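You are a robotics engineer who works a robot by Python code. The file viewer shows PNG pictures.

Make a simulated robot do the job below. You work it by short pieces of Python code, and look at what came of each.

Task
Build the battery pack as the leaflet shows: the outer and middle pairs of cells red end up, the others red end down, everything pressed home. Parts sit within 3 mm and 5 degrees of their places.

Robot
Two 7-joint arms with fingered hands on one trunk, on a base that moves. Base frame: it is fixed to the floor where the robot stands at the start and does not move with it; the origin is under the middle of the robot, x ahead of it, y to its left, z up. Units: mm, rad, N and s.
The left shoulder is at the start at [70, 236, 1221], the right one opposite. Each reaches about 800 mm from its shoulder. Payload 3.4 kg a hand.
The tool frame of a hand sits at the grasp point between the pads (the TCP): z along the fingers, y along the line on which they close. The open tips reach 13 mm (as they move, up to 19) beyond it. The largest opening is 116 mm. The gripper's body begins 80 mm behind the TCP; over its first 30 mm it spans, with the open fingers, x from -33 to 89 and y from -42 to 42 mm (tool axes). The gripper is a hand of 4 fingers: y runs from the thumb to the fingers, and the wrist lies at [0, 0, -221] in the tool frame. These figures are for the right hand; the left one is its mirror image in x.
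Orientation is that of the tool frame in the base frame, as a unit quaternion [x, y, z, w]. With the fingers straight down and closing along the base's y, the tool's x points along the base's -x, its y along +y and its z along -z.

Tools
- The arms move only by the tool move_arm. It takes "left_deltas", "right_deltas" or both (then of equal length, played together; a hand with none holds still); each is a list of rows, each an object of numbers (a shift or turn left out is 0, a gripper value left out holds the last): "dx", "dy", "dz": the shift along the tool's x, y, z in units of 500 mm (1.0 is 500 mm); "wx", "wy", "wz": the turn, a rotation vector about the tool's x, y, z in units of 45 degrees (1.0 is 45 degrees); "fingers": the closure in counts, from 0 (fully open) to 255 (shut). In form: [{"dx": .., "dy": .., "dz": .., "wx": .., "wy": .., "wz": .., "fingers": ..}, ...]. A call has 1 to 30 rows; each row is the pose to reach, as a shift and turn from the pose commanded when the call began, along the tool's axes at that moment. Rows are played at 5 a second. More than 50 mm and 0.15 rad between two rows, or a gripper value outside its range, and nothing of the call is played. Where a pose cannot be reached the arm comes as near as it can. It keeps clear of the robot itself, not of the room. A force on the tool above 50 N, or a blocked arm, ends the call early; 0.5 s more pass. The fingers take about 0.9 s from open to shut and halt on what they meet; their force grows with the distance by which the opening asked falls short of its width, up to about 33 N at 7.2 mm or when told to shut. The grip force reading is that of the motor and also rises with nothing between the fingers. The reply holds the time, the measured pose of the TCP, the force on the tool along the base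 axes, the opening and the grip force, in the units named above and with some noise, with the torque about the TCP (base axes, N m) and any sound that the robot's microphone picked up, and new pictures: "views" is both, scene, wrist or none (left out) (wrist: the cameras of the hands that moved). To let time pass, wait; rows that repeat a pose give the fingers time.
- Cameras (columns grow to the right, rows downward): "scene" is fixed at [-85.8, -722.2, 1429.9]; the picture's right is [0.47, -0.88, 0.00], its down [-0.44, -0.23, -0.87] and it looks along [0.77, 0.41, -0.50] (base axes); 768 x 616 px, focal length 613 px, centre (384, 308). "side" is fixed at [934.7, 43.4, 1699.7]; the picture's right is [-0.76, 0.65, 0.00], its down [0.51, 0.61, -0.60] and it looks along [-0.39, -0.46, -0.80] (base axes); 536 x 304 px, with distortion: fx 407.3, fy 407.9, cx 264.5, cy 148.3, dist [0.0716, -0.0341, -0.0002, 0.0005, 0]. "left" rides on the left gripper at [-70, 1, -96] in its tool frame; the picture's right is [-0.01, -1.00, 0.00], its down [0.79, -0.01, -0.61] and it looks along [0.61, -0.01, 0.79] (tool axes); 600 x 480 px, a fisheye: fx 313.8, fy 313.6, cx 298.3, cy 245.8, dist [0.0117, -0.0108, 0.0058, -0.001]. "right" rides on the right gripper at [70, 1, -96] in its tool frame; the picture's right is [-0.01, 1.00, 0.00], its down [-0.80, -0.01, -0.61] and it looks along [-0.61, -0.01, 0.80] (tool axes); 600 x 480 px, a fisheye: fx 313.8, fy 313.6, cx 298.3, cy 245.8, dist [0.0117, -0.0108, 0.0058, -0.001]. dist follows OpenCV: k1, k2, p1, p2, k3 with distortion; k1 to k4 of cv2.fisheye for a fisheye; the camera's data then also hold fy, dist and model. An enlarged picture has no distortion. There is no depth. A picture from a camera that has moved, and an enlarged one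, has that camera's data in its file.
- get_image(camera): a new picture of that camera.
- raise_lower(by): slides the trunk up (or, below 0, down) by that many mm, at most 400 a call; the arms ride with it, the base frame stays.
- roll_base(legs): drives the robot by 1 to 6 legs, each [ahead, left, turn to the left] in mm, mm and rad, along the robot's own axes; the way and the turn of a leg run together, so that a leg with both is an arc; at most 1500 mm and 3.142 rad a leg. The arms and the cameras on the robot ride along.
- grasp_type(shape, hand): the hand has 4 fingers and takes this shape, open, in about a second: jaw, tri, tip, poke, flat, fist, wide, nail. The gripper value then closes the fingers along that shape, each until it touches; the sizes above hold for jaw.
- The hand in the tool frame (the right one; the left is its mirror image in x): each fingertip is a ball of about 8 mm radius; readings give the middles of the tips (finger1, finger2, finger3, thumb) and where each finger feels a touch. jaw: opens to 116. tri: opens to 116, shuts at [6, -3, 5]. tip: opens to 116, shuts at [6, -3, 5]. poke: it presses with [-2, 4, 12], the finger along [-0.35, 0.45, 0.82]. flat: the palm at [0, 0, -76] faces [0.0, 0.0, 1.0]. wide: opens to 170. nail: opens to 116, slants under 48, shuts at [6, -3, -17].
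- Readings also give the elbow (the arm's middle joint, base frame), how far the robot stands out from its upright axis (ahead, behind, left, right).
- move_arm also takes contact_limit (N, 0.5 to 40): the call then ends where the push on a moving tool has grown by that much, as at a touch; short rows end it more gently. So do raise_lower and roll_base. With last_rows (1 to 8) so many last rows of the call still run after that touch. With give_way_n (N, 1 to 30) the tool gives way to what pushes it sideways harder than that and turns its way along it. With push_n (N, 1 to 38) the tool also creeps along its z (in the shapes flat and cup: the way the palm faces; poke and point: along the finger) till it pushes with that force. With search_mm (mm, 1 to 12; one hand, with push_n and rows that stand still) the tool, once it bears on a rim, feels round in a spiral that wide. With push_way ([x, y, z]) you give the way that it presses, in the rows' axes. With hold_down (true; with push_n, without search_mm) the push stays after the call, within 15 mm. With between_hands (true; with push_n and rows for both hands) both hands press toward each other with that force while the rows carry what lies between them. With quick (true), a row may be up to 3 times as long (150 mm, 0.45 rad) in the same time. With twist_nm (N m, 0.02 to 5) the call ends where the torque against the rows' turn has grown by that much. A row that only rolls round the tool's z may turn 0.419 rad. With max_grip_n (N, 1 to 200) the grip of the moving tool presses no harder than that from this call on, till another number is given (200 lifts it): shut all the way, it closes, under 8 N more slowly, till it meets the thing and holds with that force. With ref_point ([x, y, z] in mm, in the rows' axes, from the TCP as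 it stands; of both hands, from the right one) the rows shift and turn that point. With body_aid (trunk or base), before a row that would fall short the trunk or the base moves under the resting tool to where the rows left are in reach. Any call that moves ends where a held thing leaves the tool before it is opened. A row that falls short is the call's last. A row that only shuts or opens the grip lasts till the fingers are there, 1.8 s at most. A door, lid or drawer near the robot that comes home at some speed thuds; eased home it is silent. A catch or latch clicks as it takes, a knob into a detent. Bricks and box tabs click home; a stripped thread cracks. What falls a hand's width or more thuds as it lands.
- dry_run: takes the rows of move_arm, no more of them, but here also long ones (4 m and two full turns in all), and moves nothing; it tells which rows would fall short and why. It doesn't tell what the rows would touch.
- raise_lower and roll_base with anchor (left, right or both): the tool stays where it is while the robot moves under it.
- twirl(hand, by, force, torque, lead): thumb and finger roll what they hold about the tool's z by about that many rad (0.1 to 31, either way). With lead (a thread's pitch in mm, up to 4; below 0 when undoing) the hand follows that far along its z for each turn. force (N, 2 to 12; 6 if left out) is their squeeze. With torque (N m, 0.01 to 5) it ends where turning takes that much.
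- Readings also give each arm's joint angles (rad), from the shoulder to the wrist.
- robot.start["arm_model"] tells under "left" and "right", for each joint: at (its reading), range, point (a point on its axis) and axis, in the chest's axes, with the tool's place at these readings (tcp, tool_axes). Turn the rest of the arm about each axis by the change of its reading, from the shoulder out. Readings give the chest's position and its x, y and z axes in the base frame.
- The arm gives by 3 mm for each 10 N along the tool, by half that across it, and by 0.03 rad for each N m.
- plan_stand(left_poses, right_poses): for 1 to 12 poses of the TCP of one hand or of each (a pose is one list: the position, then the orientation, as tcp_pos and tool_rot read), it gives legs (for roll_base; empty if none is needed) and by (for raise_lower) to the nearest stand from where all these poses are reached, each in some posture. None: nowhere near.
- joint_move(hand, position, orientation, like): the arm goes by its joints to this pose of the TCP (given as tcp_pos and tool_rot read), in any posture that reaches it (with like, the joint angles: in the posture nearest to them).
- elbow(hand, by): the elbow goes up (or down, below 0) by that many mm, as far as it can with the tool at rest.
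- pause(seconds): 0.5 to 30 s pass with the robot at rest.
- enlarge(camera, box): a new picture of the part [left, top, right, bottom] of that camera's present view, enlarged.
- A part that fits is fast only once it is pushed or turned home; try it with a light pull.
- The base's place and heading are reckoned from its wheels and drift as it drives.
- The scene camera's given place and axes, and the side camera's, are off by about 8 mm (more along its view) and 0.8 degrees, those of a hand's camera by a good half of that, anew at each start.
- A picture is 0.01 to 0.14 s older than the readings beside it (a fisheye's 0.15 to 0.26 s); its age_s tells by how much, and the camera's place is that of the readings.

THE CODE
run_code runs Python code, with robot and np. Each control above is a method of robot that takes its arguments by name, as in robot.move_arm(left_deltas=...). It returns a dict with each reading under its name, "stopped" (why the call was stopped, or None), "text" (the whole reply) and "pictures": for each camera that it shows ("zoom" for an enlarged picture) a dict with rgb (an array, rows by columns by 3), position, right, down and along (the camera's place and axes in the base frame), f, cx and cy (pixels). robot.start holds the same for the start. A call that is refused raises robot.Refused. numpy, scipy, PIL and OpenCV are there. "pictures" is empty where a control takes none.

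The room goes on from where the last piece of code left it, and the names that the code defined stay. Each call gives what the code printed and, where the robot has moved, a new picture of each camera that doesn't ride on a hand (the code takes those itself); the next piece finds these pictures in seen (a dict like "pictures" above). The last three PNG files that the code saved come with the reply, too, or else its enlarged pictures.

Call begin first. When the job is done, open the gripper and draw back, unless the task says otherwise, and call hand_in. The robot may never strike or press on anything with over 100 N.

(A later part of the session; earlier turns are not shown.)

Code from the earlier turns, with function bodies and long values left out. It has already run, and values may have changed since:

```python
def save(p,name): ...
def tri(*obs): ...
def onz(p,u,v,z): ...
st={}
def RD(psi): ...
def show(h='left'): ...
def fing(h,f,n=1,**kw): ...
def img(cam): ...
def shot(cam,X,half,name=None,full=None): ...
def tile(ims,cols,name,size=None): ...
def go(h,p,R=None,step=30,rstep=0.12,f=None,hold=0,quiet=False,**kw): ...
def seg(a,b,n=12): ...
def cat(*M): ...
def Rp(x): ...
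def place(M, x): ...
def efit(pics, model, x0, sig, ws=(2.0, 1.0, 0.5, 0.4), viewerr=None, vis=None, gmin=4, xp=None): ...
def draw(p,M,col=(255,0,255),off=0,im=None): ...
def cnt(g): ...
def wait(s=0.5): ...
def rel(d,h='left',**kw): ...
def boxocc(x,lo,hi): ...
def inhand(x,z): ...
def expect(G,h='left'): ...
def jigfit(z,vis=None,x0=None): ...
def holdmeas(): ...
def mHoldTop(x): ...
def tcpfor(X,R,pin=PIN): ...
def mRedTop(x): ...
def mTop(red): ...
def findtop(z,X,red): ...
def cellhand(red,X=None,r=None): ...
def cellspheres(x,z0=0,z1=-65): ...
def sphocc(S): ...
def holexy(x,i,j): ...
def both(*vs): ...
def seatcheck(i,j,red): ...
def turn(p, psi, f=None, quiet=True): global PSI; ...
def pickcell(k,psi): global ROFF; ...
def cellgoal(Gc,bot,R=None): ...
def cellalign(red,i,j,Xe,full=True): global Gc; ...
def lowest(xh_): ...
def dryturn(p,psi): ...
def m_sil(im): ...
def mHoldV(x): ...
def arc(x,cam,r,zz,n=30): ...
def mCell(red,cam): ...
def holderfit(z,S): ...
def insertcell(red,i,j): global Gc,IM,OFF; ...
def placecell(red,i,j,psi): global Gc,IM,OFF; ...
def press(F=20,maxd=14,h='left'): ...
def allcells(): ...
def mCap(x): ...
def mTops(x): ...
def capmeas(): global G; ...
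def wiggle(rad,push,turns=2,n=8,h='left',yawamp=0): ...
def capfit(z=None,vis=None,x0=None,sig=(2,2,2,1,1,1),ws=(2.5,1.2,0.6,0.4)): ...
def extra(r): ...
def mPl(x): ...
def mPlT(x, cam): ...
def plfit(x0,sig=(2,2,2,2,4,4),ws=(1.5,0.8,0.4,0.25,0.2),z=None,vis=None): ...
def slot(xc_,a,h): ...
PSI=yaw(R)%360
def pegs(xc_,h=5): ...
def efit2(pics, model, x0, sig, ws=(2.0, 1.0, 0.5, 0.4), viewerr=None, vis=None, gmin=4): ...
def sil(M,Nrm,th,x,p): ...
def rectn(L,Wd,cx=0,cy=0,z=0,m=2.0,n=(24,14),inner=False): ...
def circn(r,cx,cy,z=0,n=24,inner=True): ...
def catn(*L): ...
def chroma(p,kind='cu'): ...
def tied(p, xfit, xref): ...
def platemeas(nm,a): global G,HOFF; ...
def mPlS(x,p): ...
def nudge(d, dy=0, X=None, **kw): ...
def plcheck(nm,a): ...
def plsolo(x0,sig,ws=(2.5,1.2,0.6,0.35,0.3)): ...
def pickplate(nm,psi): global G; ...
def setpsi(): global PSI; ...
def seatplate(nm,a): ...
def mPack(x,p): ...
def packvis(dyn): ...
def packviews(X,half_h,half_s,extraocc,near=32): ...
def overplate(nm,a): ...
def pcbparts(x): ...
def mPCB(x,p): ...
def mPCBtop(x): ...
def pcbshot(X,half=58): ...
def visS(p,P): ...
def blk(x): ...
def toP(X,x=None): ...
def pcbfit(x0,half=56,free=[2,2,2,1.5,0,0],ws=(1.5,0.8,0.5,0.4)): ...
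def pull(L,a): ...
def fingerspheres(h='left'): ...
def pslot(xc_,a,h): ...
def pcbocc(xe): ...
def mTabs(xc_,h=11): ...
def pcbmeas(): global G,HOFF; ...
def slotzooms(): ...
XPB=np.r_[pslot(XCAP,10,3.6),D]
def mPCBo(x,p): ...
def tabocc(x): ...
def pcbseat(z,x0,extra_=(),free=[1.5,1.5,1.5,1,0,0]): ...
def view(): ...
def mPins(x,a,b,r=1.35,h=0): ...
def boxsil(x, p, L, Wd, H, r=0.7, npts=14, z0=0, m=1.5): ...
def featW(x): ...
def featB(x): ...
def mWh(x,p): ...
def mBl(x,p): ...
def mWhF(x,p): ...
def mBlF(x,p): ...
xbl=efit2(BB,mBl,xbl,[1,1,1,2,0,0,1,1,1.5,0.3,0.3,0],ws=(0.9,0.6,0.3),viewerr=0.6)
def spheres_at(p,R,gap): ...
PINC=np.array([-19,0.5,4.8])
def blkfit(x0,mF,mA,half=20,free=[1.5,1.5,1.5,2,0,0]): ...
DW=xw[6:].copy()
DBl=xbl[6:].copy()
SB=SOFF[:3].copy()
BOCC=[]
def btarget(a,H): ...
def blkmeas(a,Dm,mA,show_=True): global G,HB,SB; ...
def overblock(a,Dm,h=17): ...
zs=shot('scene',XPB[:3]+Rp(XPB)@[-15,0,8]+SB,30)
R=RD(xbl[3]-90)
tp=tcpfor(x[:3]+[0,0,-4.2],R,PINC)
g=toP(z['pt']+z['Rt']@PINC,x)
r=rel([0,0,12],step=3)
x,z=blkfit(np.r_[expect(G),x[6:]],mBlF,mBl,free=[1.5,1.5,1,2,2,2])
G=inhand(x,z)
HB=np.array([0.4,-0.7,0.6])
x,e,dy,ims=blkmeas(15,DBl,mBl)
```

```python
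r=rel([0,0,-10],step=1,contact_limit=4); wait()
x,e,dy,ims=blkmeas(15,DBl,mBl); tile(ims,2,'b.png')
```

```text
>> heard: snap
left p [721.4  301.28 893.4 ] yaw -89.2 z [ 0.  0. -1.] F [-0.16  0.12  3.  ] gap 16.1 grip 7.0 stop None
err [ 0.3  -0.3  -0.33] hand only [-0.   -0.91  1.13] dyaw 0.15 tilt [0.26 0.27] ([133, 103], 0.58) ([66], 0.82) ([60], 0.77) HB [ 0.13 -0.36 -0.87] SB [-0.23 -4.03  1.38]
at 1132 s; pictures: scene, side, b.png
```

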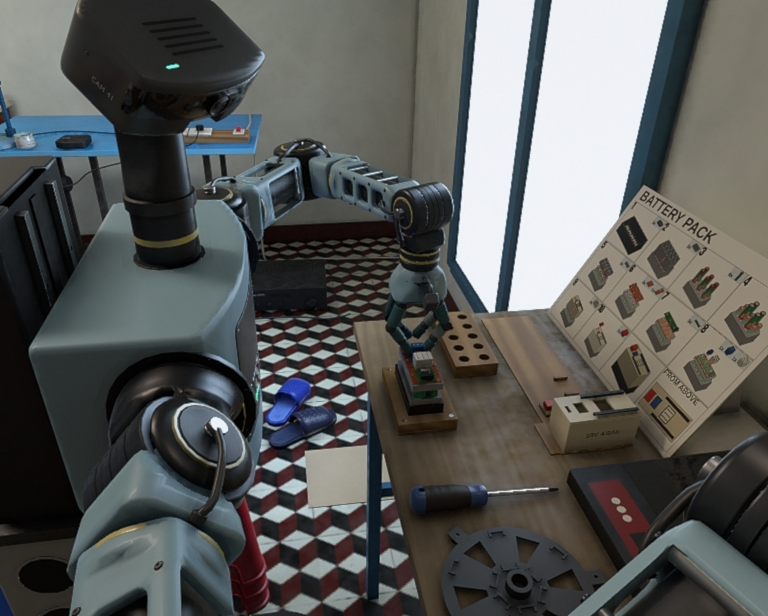

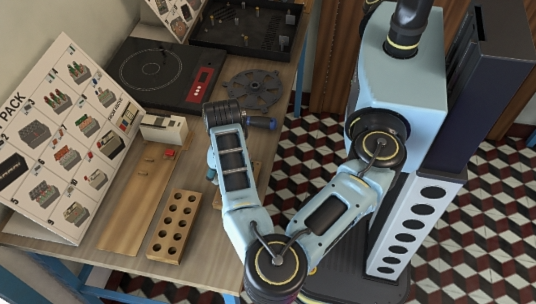

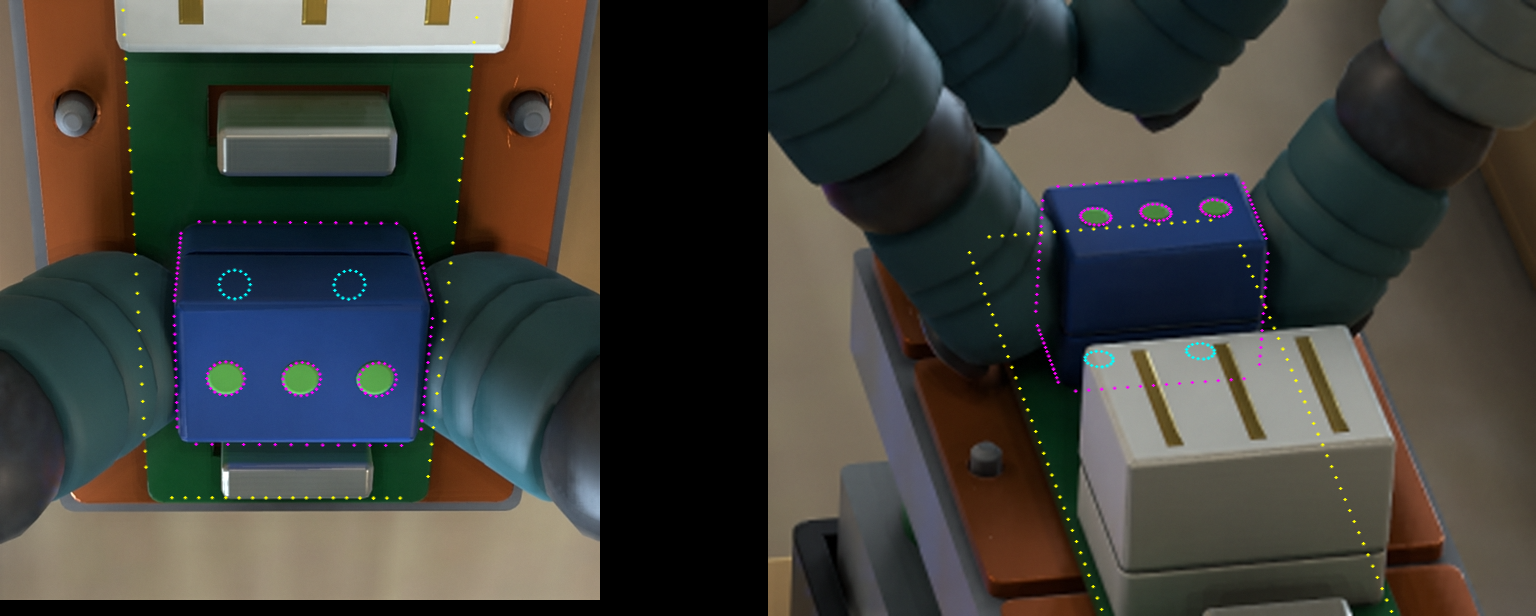

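```python
fing('left',cnt(27),max_grip_n=200); rel([0,0,22],step=4,quiet=True)
fing('left',255); press(11,maxd=10)
BOCC.append(np.r_[btarget(15,DBl[2]),DBl[:3]])
rel([0,0,20],step=5,quiet=True,f=cnt(80))
turn([735,256,935],0,f=cnt(100)); wait(); f0=img('left'); IN0=shot('left',XPB[:3]+[0,-10,-5],62,full=f0); IN0['S']=fingerspheres()
turn([722,240,935],91); wait(); f1=img('left'); IN1=shot('left',XPB[:3]+[0,-5,-5],62,full=f1); IN1['S']=fingerspheres()
turn([715,256,935],180); wait(); f2=img('left'); IN2=shot('left',XPB[:3]+[0,-10,-5],62,full=f2); IN2['S']=fingerspheres()
go('left',[800,230,960],step=20,quiet=True); wait()
INS=shot('scene',XPB[:3]+[0,-10,-18]+SB,55)
tile([IN0,IN1,IN2],3,'a.png',0.9); save(INS,'b.png')
```

```text
>> stopped in row 6 (left hand): the force on the tool changed by as much as was asked; the commanded pose now lies on the row's line, as far along as th
  touch at 908.8 [(np.float64(0.4), 3.4), (np.float64(0.1), 5.8), (np.float64(-0.1), 10.2), (np.float64(-0.4), 13.5)]
at 1156 s; pictures: scene, side, a.png, b.png
```

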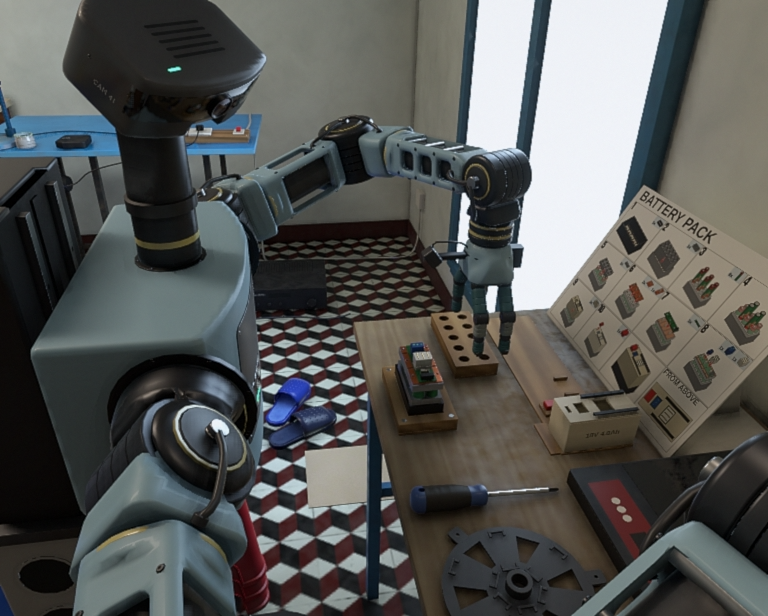

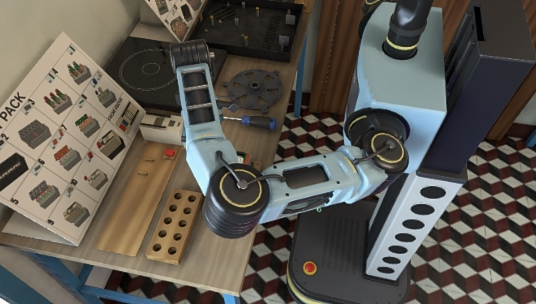

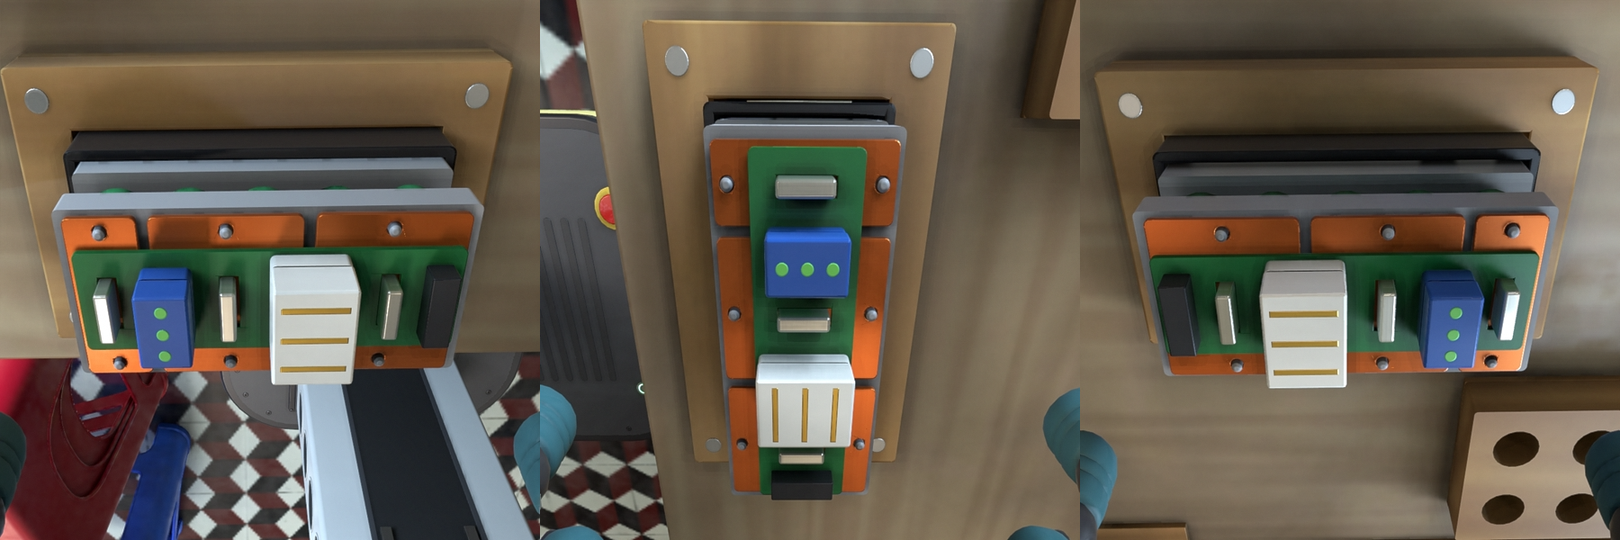

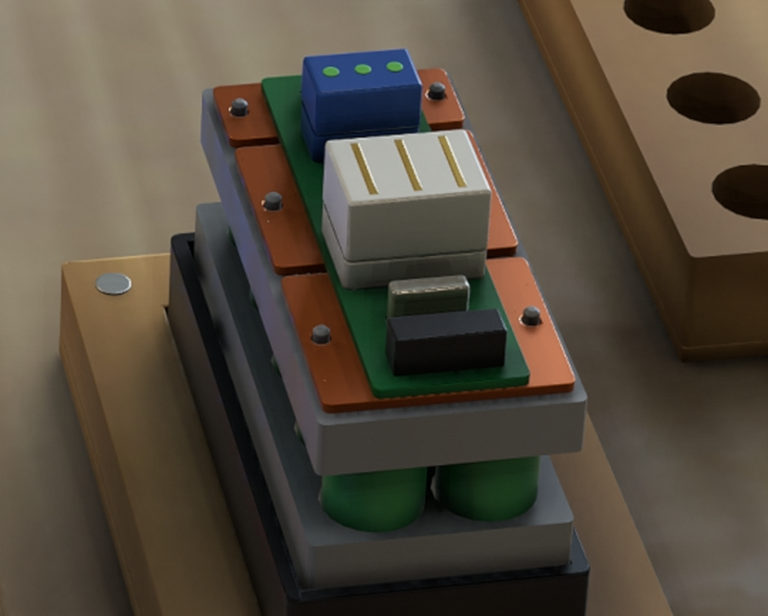

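```python
CVW=[]
def cview():
    z=shot('left',[962,143,845],72); z['S']=fingerspheres(); CVW.append(z)
turn([900,143,950],182,f=cnt(116)); wait(); cview(); print(st['left_joint angles'])
turn([955,175,935],95); wait(); cview()
turn([975,143,935],182); wait(); cview(); print(st['left_joint angles'])
CS=shot('scene',[962,143,835],60)
tile(CVW,3,'a.png',0.9); save(CS,'b.png')
```

```text
[1.789, 0.279, -1.623, 1.22, -1.379, 1.646, 2.534]
[1.717, -0.066, -1.623, 0.487, -1.452, 1.665, 2.15]
at 1165 s; pictures: scene, side, a.png, b.png
```

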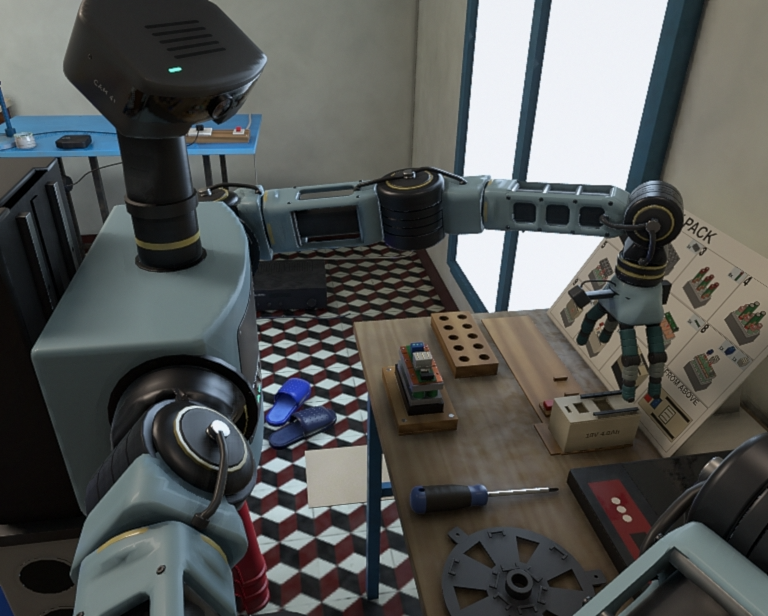

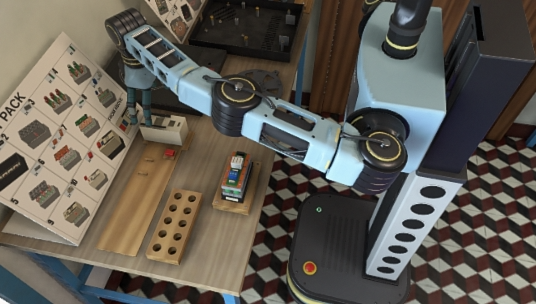

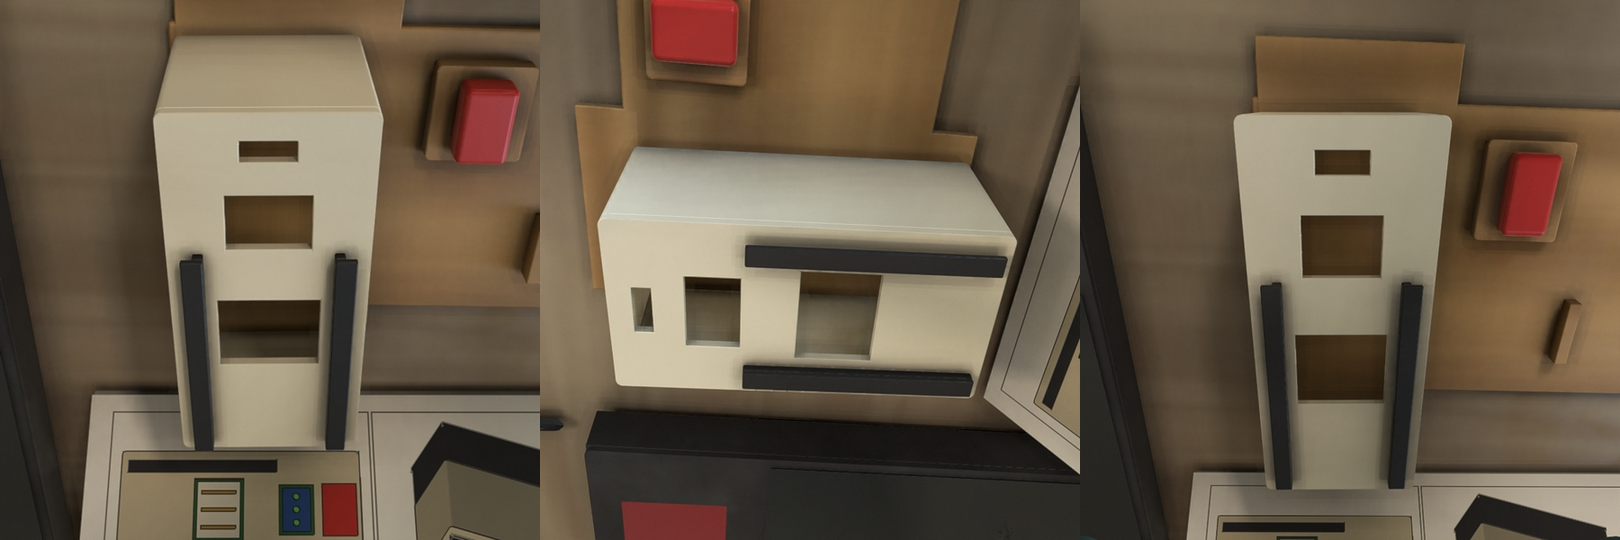

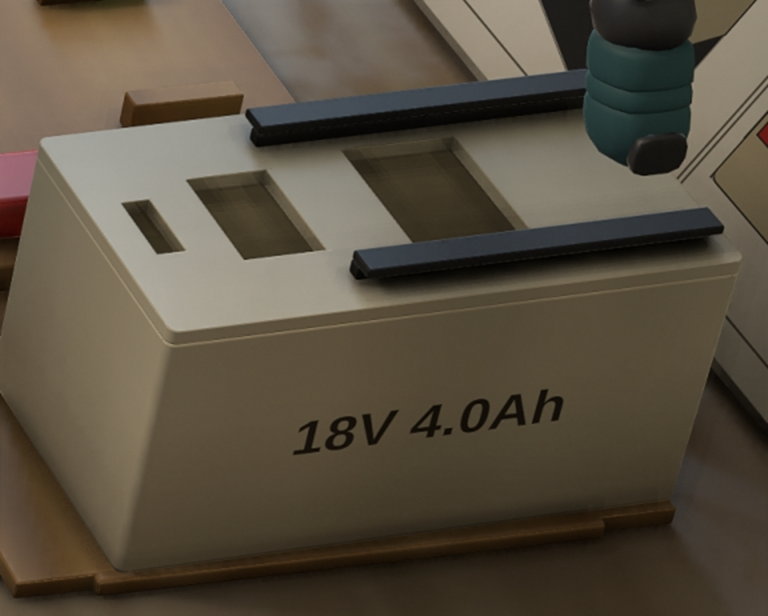

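```python
s=1/0.9
def pk(i,u,v): return (CVW[i],(u-540*i)*s,v*s)
Xs_,e=tri(pk(0,268.5,151.5),pk(1,643,309.5),pk(2,1342.5,162.5)); print(Xs_,e)
Xb_,e=tri(pk(0,269,222.5),pk(1,712.5,312),pk(2,1342.5,246)); print(Xb_,e)
zt=0.5*(Xs_[2]+Xb_[2]); 
def oz(i,u,v,z=None): p,a,b=pk(i,u,v); return onz(p,a,b,zt if z is None else z)
cs=np.array([oz(2,*q) for q in[(1234,114),(1451,115),(1262,488),(1416,489)]]); c=cs.mean(0); d=cs[:2].mean(0)-cs[2:].mean(0); yw=np.degrees(np.arctan2(d[1],d[0]))%360
xc=np.r_[c,yw,0,0]; print(xc,[toP(q,xc) for q in cs])
for nm,L in dict(slot=[(1315,150),(1370,175)],blue=[(1301,215),(1382,277)],white=[(1296,335),(1385,403)]).items(): print(nm,[toP(oz(2,*q),xc) for q in L])
for a,b,c_ in[((179,261),(743,388),(1260,285)),((203,261),(743,366),(1281,285)),((333,261),(745,266),(1402,285)),((358,261),(746,246),(1424,285)),((196,450),(972,395),(1276,489))]:
    X,e=tri(pk(0,*a),pk(1,*b),pk(2,*c_)); print('rail',toP(X,xc),e)
```

```text
[916.54 139.89 859.03] [0.4, 0.6, 0.9]
[935.97 140.86 859.03] [0.4, 0.5, 0.8]
[962.2  141.09 859.03 182.28   0.     0.  ] [array([54.7 , 26.52,  0.  ]), array([ 54.75, -26.52,   0.  ]), array([-54.41,  28.26,   0.  ]), array([-55.04, -28.26,   0.  ])]
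slot [array([47.55,  6.92,  0.  ]), array([42.28, -7.19,  0.  ])]
blue [array([33.17, 10.95,  0.  ]), array([ 17.7 , -11.67,   0.  ])]
white [array([ 1.2 , 13.58,  0.  ]), array([-21.04, -14.83,   0.  ])]
rail [17.05 22.43  4.18] [0.5, 0.3, 0.7]
rail [16.74 16.25  2.61] [0.4, 1.0, 1.0]
rail [ 17.13 -17.56   3.79] [0.2, 0.7, 0.8]
rail [ 17.19 -23.75   4.2 ] [0.4, 0.5, 0.8]
rail [-52.36  22.     3.58] [0.7, 0.1, 0.8]
at 1165 s; pictures: none, as the robot has not moved
```

```python
CP=np.array([109.5,53.7,55.5, 45,5.3,14.1, 25.3,15.4,22.6, -10,22.3,28.4])   # L W H, slot, blue, white
def covwin(x):
    q=x[9:18]
    return cat(*[rectn(q[i+1],q[i+2],cx=q[i],m=1.0,n=(n1,n2))[0] for i,n1,n2 in((0,4,10),(3,9,12),(6,12,14))])
def covwinsil(x,p):
    q=x[9:18]
    M,Nn=catn(*[rectn(q[i+1],q[i+2],cx=q[i],m=1.0,n=(n1,n2),inner=True) for i,n1,n2 in((0,4,10),(3,9,12),(6,12,14))])
    return sil(M,Nn,2.5,x,p)
def mCov(x,p): return cat(place(boxsil(x,p,*x[6:9],r=0.8,npts=30,m=3.5),x),covwinsil(x,p))
def railocc(x): return [boxocc(x[:6],[-53.5,s_*20-4,0],[18,s_*20+4,5.2]) for s_ in(-1,1)]
xcv=np.r_[xc,CP]; xcv[:3]+=Rp(xc)@[0,-0.4,0]
v=both(visS,*railocc(xcv))
xcv=efit2(CVW,mCov,xcv,[1,1,1,1,0,0]+[0]*12,ws=(1.5,1.0),viewerr=0.7,vis=v,gmin=3); print(xcv[:6],efit.q,efit.off)
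xcv=efit2(CVW,mCov,xcv,[1,1,1,1,0.5,0.5]+[1,1,2]+[0.6]*9,ws=(1.0,0.7,0.45),viewerr=0.7,vis=v,gmin=3); print(xcv,efit.q,efit.off,efit.sd)
tile([draw(p,mCov(xcv,p),off=o) for p,o in zip(CVW,efit.off)],3,'a.png')
```

```text
[961.35 141.9  859.74 182.42   0.     0.  ] ([291, 257, 290], 0.78) [[ 0.63 -0.27 -0.08]
 [ 0.64 -0.66 -0.39]
 [-0.86  0.73  0.12]]
[961.61 141.99 859.97 182.42  -0.36   0.14 109.43  53.92  57.79  45.38   5.81  14.22  25.71  15.53  22.54  -9.34  22.18  28.15] ([291, 258, 290], 0.72) [[ 0.13 -0.22  0.33]
 [ 0.47 -0.63 -0.62]
 [-0.73  0.81  0.17]] [0.42 0.39 0.62 0.03 0.08 0.06 0.37 0.19 0.26 0.16 0.09 0.13 0.1  0.09 0.11 0.06 0.1  0.13]
at 1165 s; pictures: a.png
```

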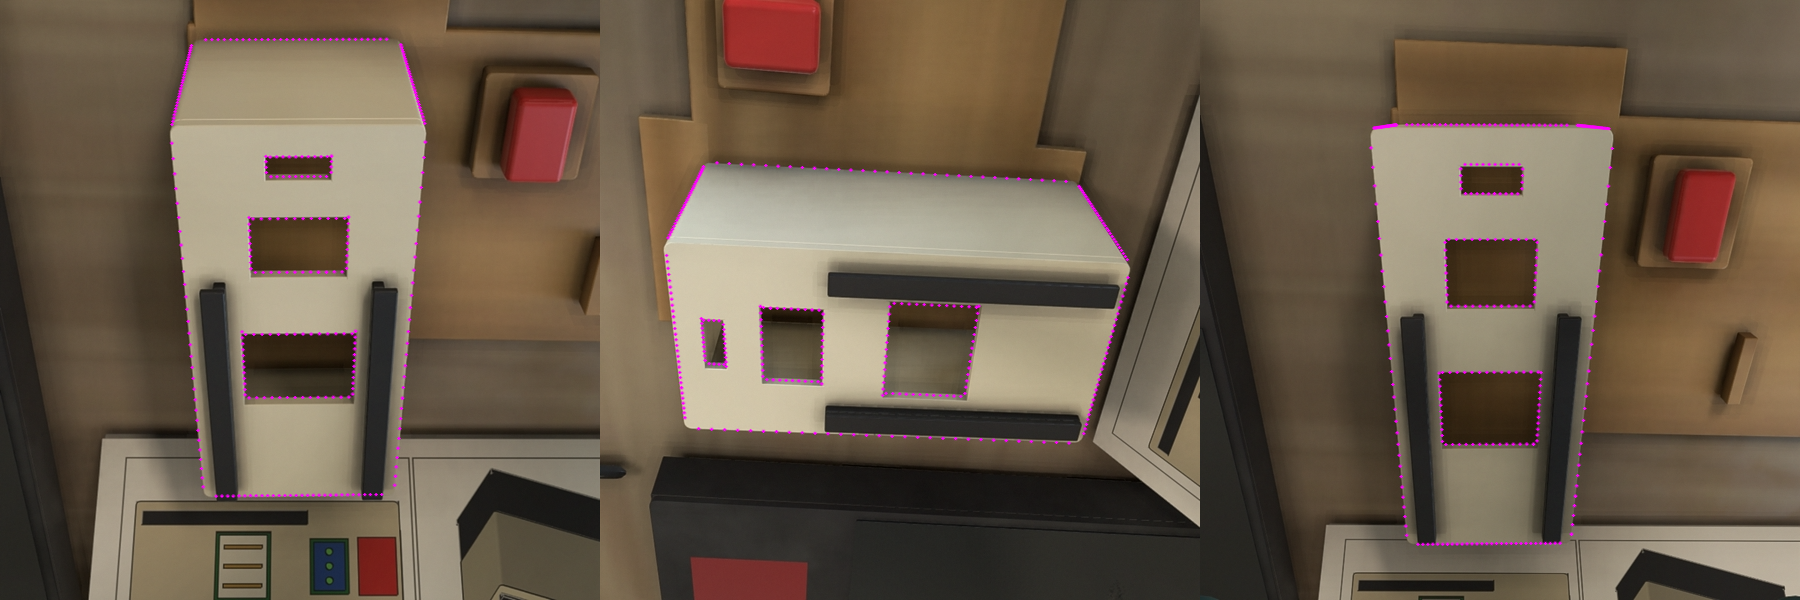

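```python
CP=np.array([109.5,53.7,56.6, 44.7,5.6,14.2, 25,15.5,22.5, -10,22.3,28.2])
xcv=np.r_[xcv[:3]+Rp(xcv)@[0.6,0,-0.6],xcv[3],0,0,CP]
def covfit(x0,free=[1.5,1.5,1.5,1,0,0],half=62):
    z=pcbshot(x0[:3]+Rp(x0)@[10,0,-5],half); best=None
    for d in[(0,0),(1.3,0),(-1.3,0),(0,1.3),(0,-1.3)]:
        x1=x0.copy(); x1[:2]+=d
        x=efit2([z],mCov,x1,list(free)+[0]*12,ws=(1.2,0.8,0.5,0.4),vis=both(visS,*railocc(x1)),gmin=3); sc=efit.q[0][0]*efit.q[1]
        if best is None or sc>best[0]: best=(sc,x,efit.q)
    efit.q=best[2]; return best[1],z
PC4=np.array([0,0.5,4.8])
R=RD(xcv[3]); tp=tcpfor(xcv[:3]+[0,0,-13],R,PC4)
r=go('left',tp+[0,0,45],R,step=10,f=cnt(66),quiet=True); r=go('left',tp+[0,0,28],R,step=5); assert 'out of reach' not in r['text']; wait()
x,z=covfit(xcv); print(x[:4],efit.q,'grip centre in cover frame',toP(z['pt']+z['Rt']@PC4,x))
R=RD(x[3]); tp=tcpfor(x[:3]+[0,0,-13],R,PC4)
r=go('left',tp,R,step=2.5,contact_limit=3); wait()
x,z=covfit(x); print(x[:4],efit.q,'grip centre in cover frame',toP(z['pt']+z['Rt']@PC4,x))
tile([draw(z,mCov(x,z)),shot('scene',x[:3]+[0,0,-5],70)],2,'a.png'); print(st['left_joint angles'])
```

```text
left p [962.25 141.8  879.1 ] yaw -177.5 z [ 0. -0. -1.] F [-0.32  0.24  0.3 ] gap 66.5 grip 0.1 stop None
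[961.44 141.59 859.28 182.49] ([251], 0.54) grip centre in cover frame [ 0.39 -0.38 15.09]
left p [961.49 141.13 852.7 ] yaw -177.5 z [ 0.01 -0.   -1.  ] F [ 0.36 -0.02  0.5 ] gap 66.5 grip 0.1 stop None
[962.26 141.94 858.85 182.37] ([257], 0.59) grip centre in cover frame [  0.8   0.5 -12.3]
[1.587, 0.066, -1.665, 0.763, -1.492, 1.51, 2.297]
at 1173 s; pictures: scene, side, a.png
```

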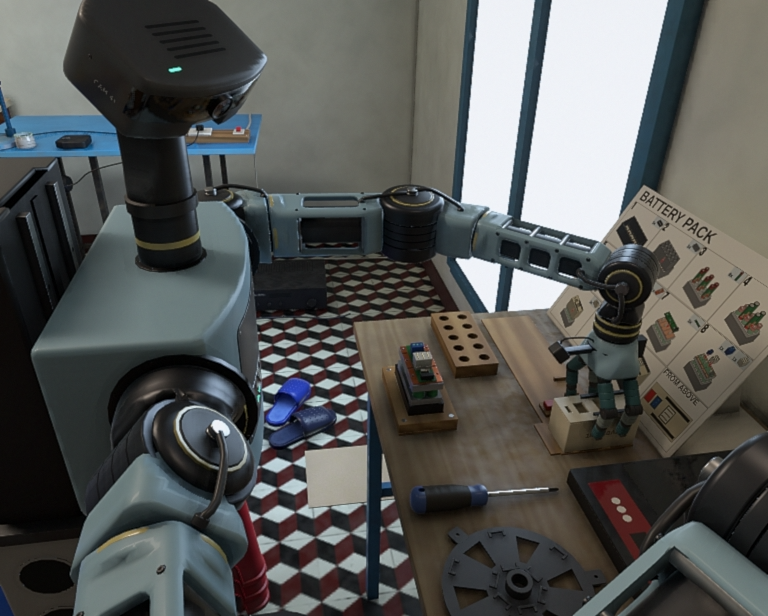

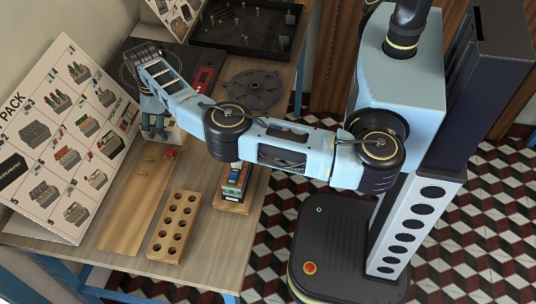

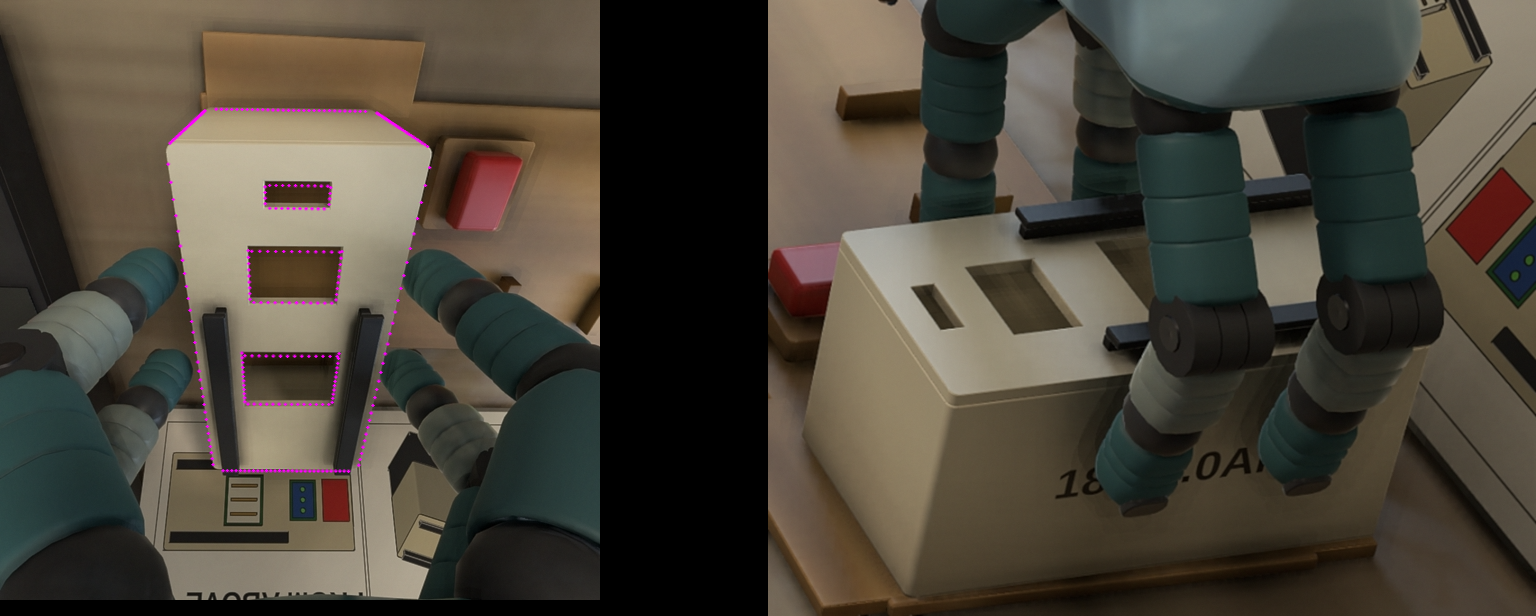

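```python
r=fing('left',255,max_grip_n=16); r=wait(); show(); print(st['left_fingertips'],r.get('left_touch'))
x,z=covfit(x); print(x[:4],efit.q,'grip centre in cover frame',toP(z['pt']+z['Rt']@PC4,x)); G=inhand(x,z)
r=rel([0,0,6],step=1.5,contact_limit=8); r=rel([-3,0,14],step=3); r=wait(1.0); print(st['left_mean force'])
x,z=covfit(np.r_[expect(G),CP],free=[1.5,1.5,1.5,1,1,1]); print(x[:6],efit.q,'grip centre in cover frame',toP(z['pt']+z['Rt']@PC4,x)); G=inhand(x,z)
tile([draw(z,mCov(x,z)),shot('scene',x[:3]+[0,0,-25],70)],2,'a.png')
```

```text
left p [961.43 141.05 852.4 ] yaw -177.5 z [ 0.   -0.01 -1.  ] F [ 1.02 -0.15  0.  ] gap 48.7 grip 15.7 stop None
[[-18.8, 32.8, 5.5], [18.5, 32.5, 4.5], [18.8, -32.0, 4.8], [-18.6, -30.9, 4.0]] [[-18.7, 27.7, 5.0], [18.5, 28.4, 4.3], [19.1, -26.8, 4.8], [-18.0, -27.8, 4.5]]
[962.36 141.06 859.61 182.82] ([265], 0.57) grip centre in cover frame [  0.86  -0.4  -13.05]
left p [962.93 141.54 857.5 ] yaw -177.4 z [-0. -0. -1.] F [-0.63 -0.65 -1.8 ] gap 48.7 grip 16.4 stop None
left p [958.8  143.06 870.9 ] yaw -177.4 z [-0. -0. -1.] F [-0.5  0.5 -1.1] gap 48.7 grip 16.0 stop None
[0.2, -0.1, -0.84]
[ 959.57  140.98  879.3  -177.15    0.95    1.4 ] ([246], 0.63) grip centre in cover frame [  0.82  -0.28 -12.78]
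at 1178 s; pictures: scene, side, a.png
```

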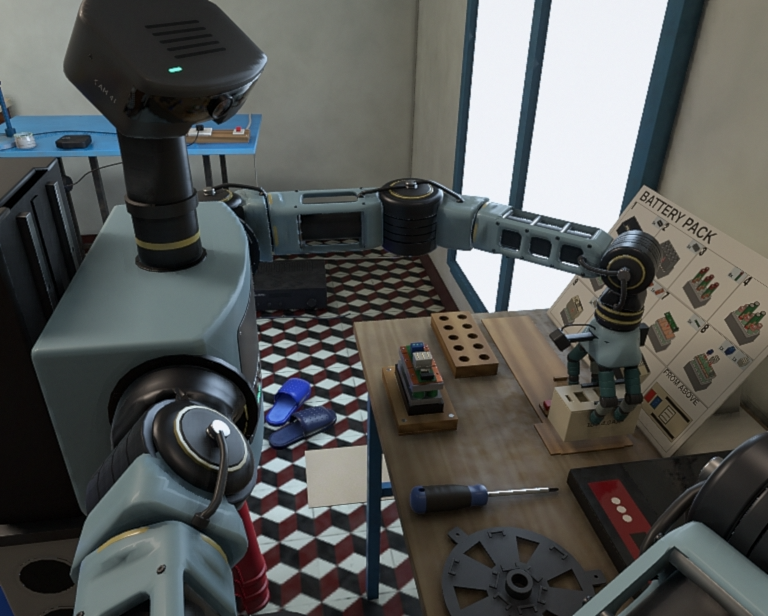

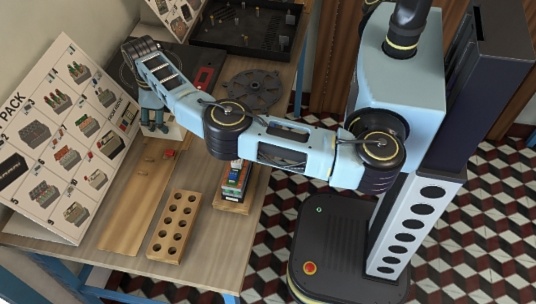

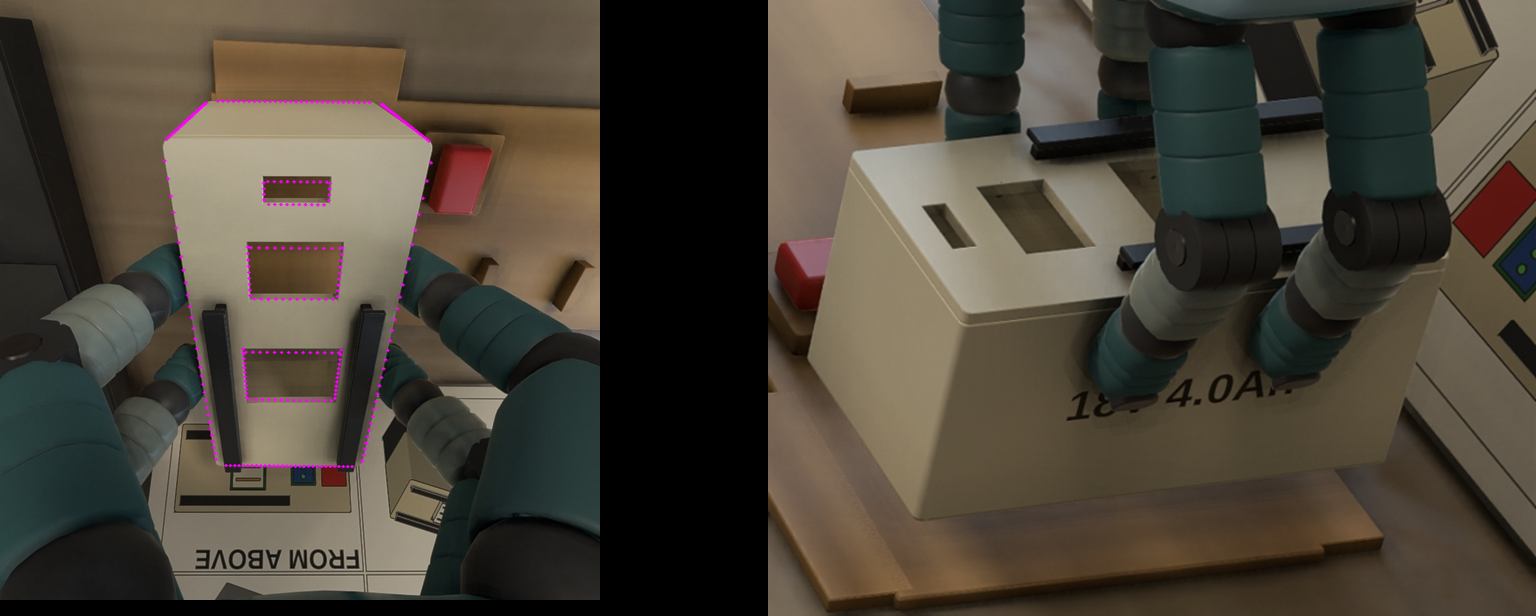

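```python
setpsi(); print(PSI)
r=go('left',[900,140,915],step=10,quiet=True); assert not r['stopped']
r=go('left',[830,150,955],step=12,quiet=True); assert not r['stopped']
PSI=182.4
r=go('left',[800,170,965],RD(137),step=12,rstep=0.07,quiet=True); r=go('left',[790,190,965],RD(90.7),step=12,rstep=0.07); setpsi(); wait()
xe=np.r_[expect(G),CP]; xe[4:6]=0
f=img('left'); CZ=[shot('left',xe[:3]+Rp(xe)@[a,0,-2],h,full=f) for a,h in((42,30),(5,30),(-35,26))]
for p in CZ: p['S']=fingerspheres()
tile([draw(p,mCov(xe,p)) for p in CZ],3,'a.png'); CS2=shot('scene',xe[:3]+[0,0,-25],60,'b.png')
```

```text
182.49464847791083
left p [791.01 189.65 965.2 ] yaw 90.5 z [-0.  0. -1.] F [ 0.84  0.11 -1.4 ] gap 48.7 grip 16.2 stop None
at 1189 s; pictures: scene, side, a.png, b.png
```

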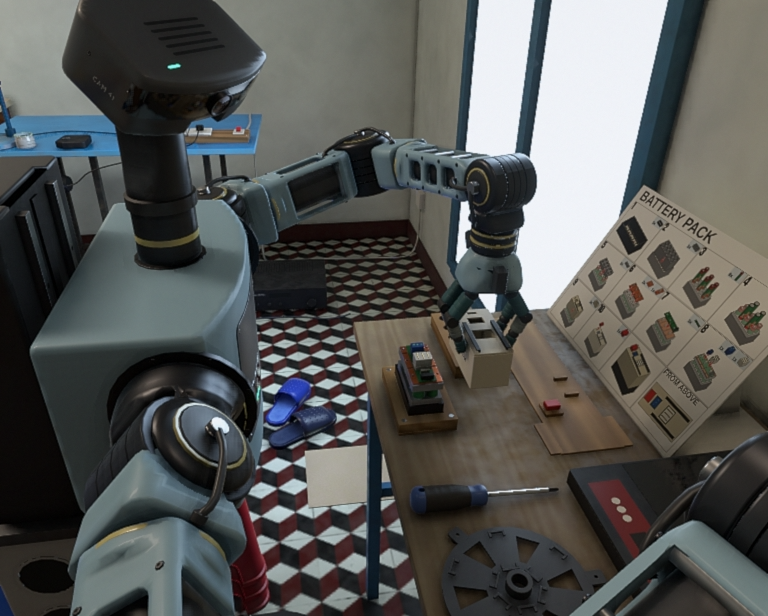

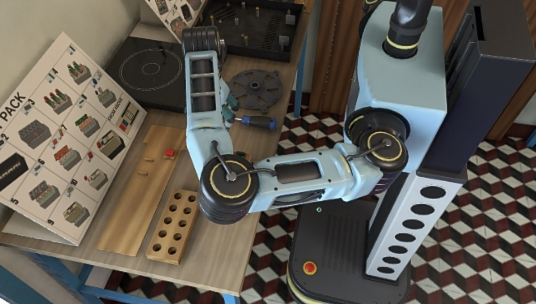

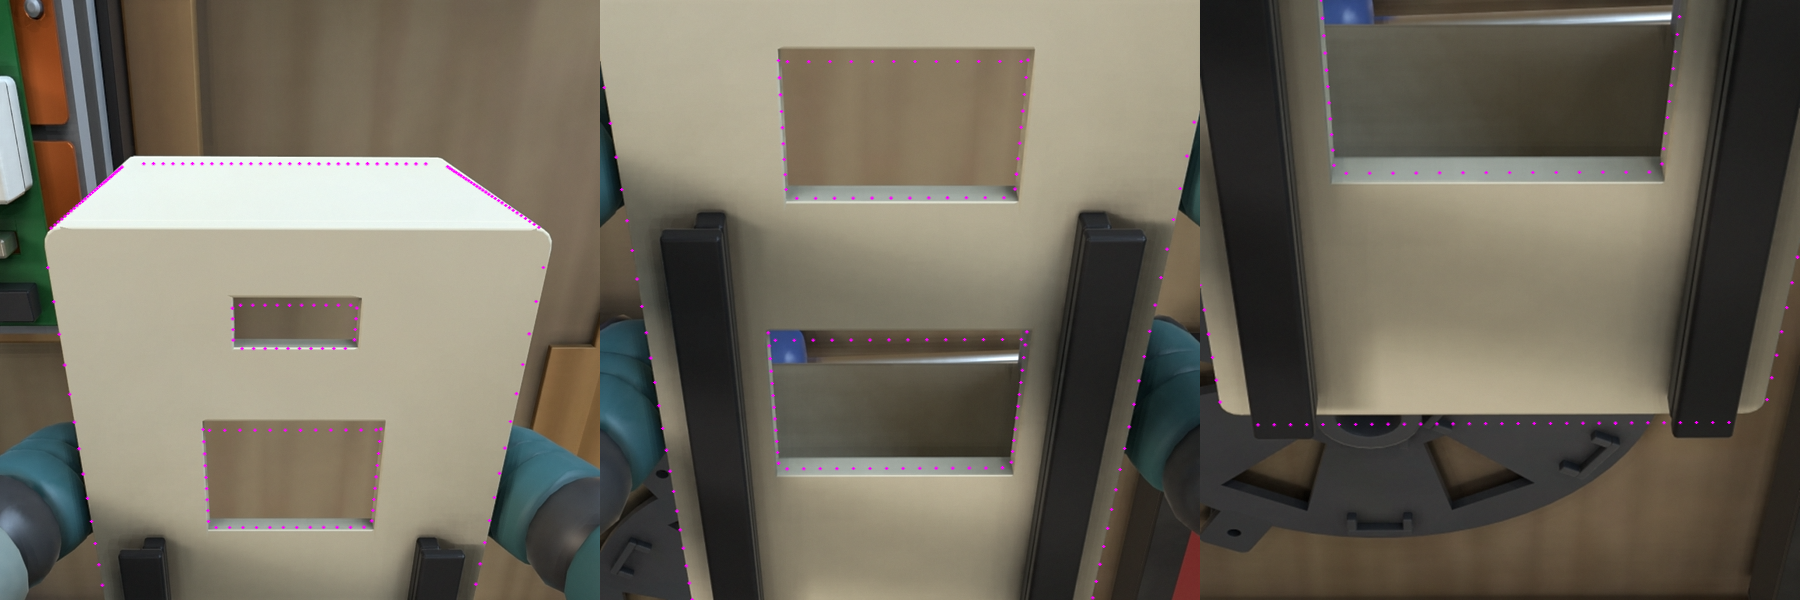

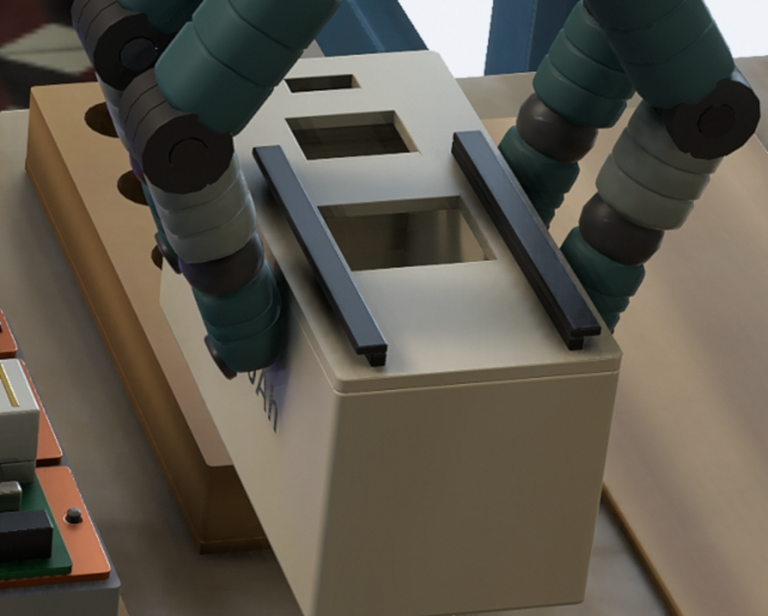

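```python
def mCov(x,p):
    parts=[boxsil(x,p,*x[6:9],r=0.5,npts=30,m=3.5),covwin(x)]
    if p['cam']=='left':
        q=x[9:18]
        for i in(3,6): parts.append(seg([q[i]-q[i+1]/2,-q[i+2]/2+2,-x[18]],[q[i]-q[i+1]/2,q[i+2]/2-2,-x[18]],10))
        parts.append(seg([x[6]/2-0.25,-22,-0.2],[x[6]/2-0.25,22,-0.2],16))
    return place(cat(*parts),x)
x0=np.r_[xe[:18],2.6]; x0[:3]+=Rp(x0)@[1.2,0,0]
v=both(visS,*railocc(x0))
x=efit2(CZ,mCov,x0,[1,1,1,1,0,0]+[0]*13,ws=(0.8,0.6),vis=v,gmin=3); print(x[:6],efit.q)
x=efit2(CZ,mCov,x,[1,1,1,1,1,1]+[0,0,0.5]+[0.4]*9+[0.5],ws=(0.6,0.4,0.3,0.2),vis=v,gmin=3); print(x,efit.q,efit.sd)
tile([draw(p,mCov(x,p)) for p in CZ],3,'a.png'); XC1=x.copy()
print('tool tilt',np.degrees(CZ[0]['Rt'][:,2][:2]),'grip centre',toP(CZ[0]['pt']+CZ[0]['Rt']@PC4,x))
```

```text
[789.11 189.87 972.43  90.73   0.     0.  ] ([158, 156, 76], 0.69)
[789.05 189.53 972.75  90.71   0.56   0.07 109.5   53.7   55.48  45.08   5.45  14.13  25.66  15.63  22.32  -9.43  22.36  27.44   2.8 ] ([164, 155, 71], 0.8) [0.02 0.02 0.04 0.02 0.04 0.09 0.32 0.03 0.04 0.08 0.03 0.04 0.04 0.04 0.05 0.06 0.04]
tool tilt [-0.21  0.02] grip centre [  0.34  -0.45 -12.55]
at 1189 s; pictures: a.png
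```

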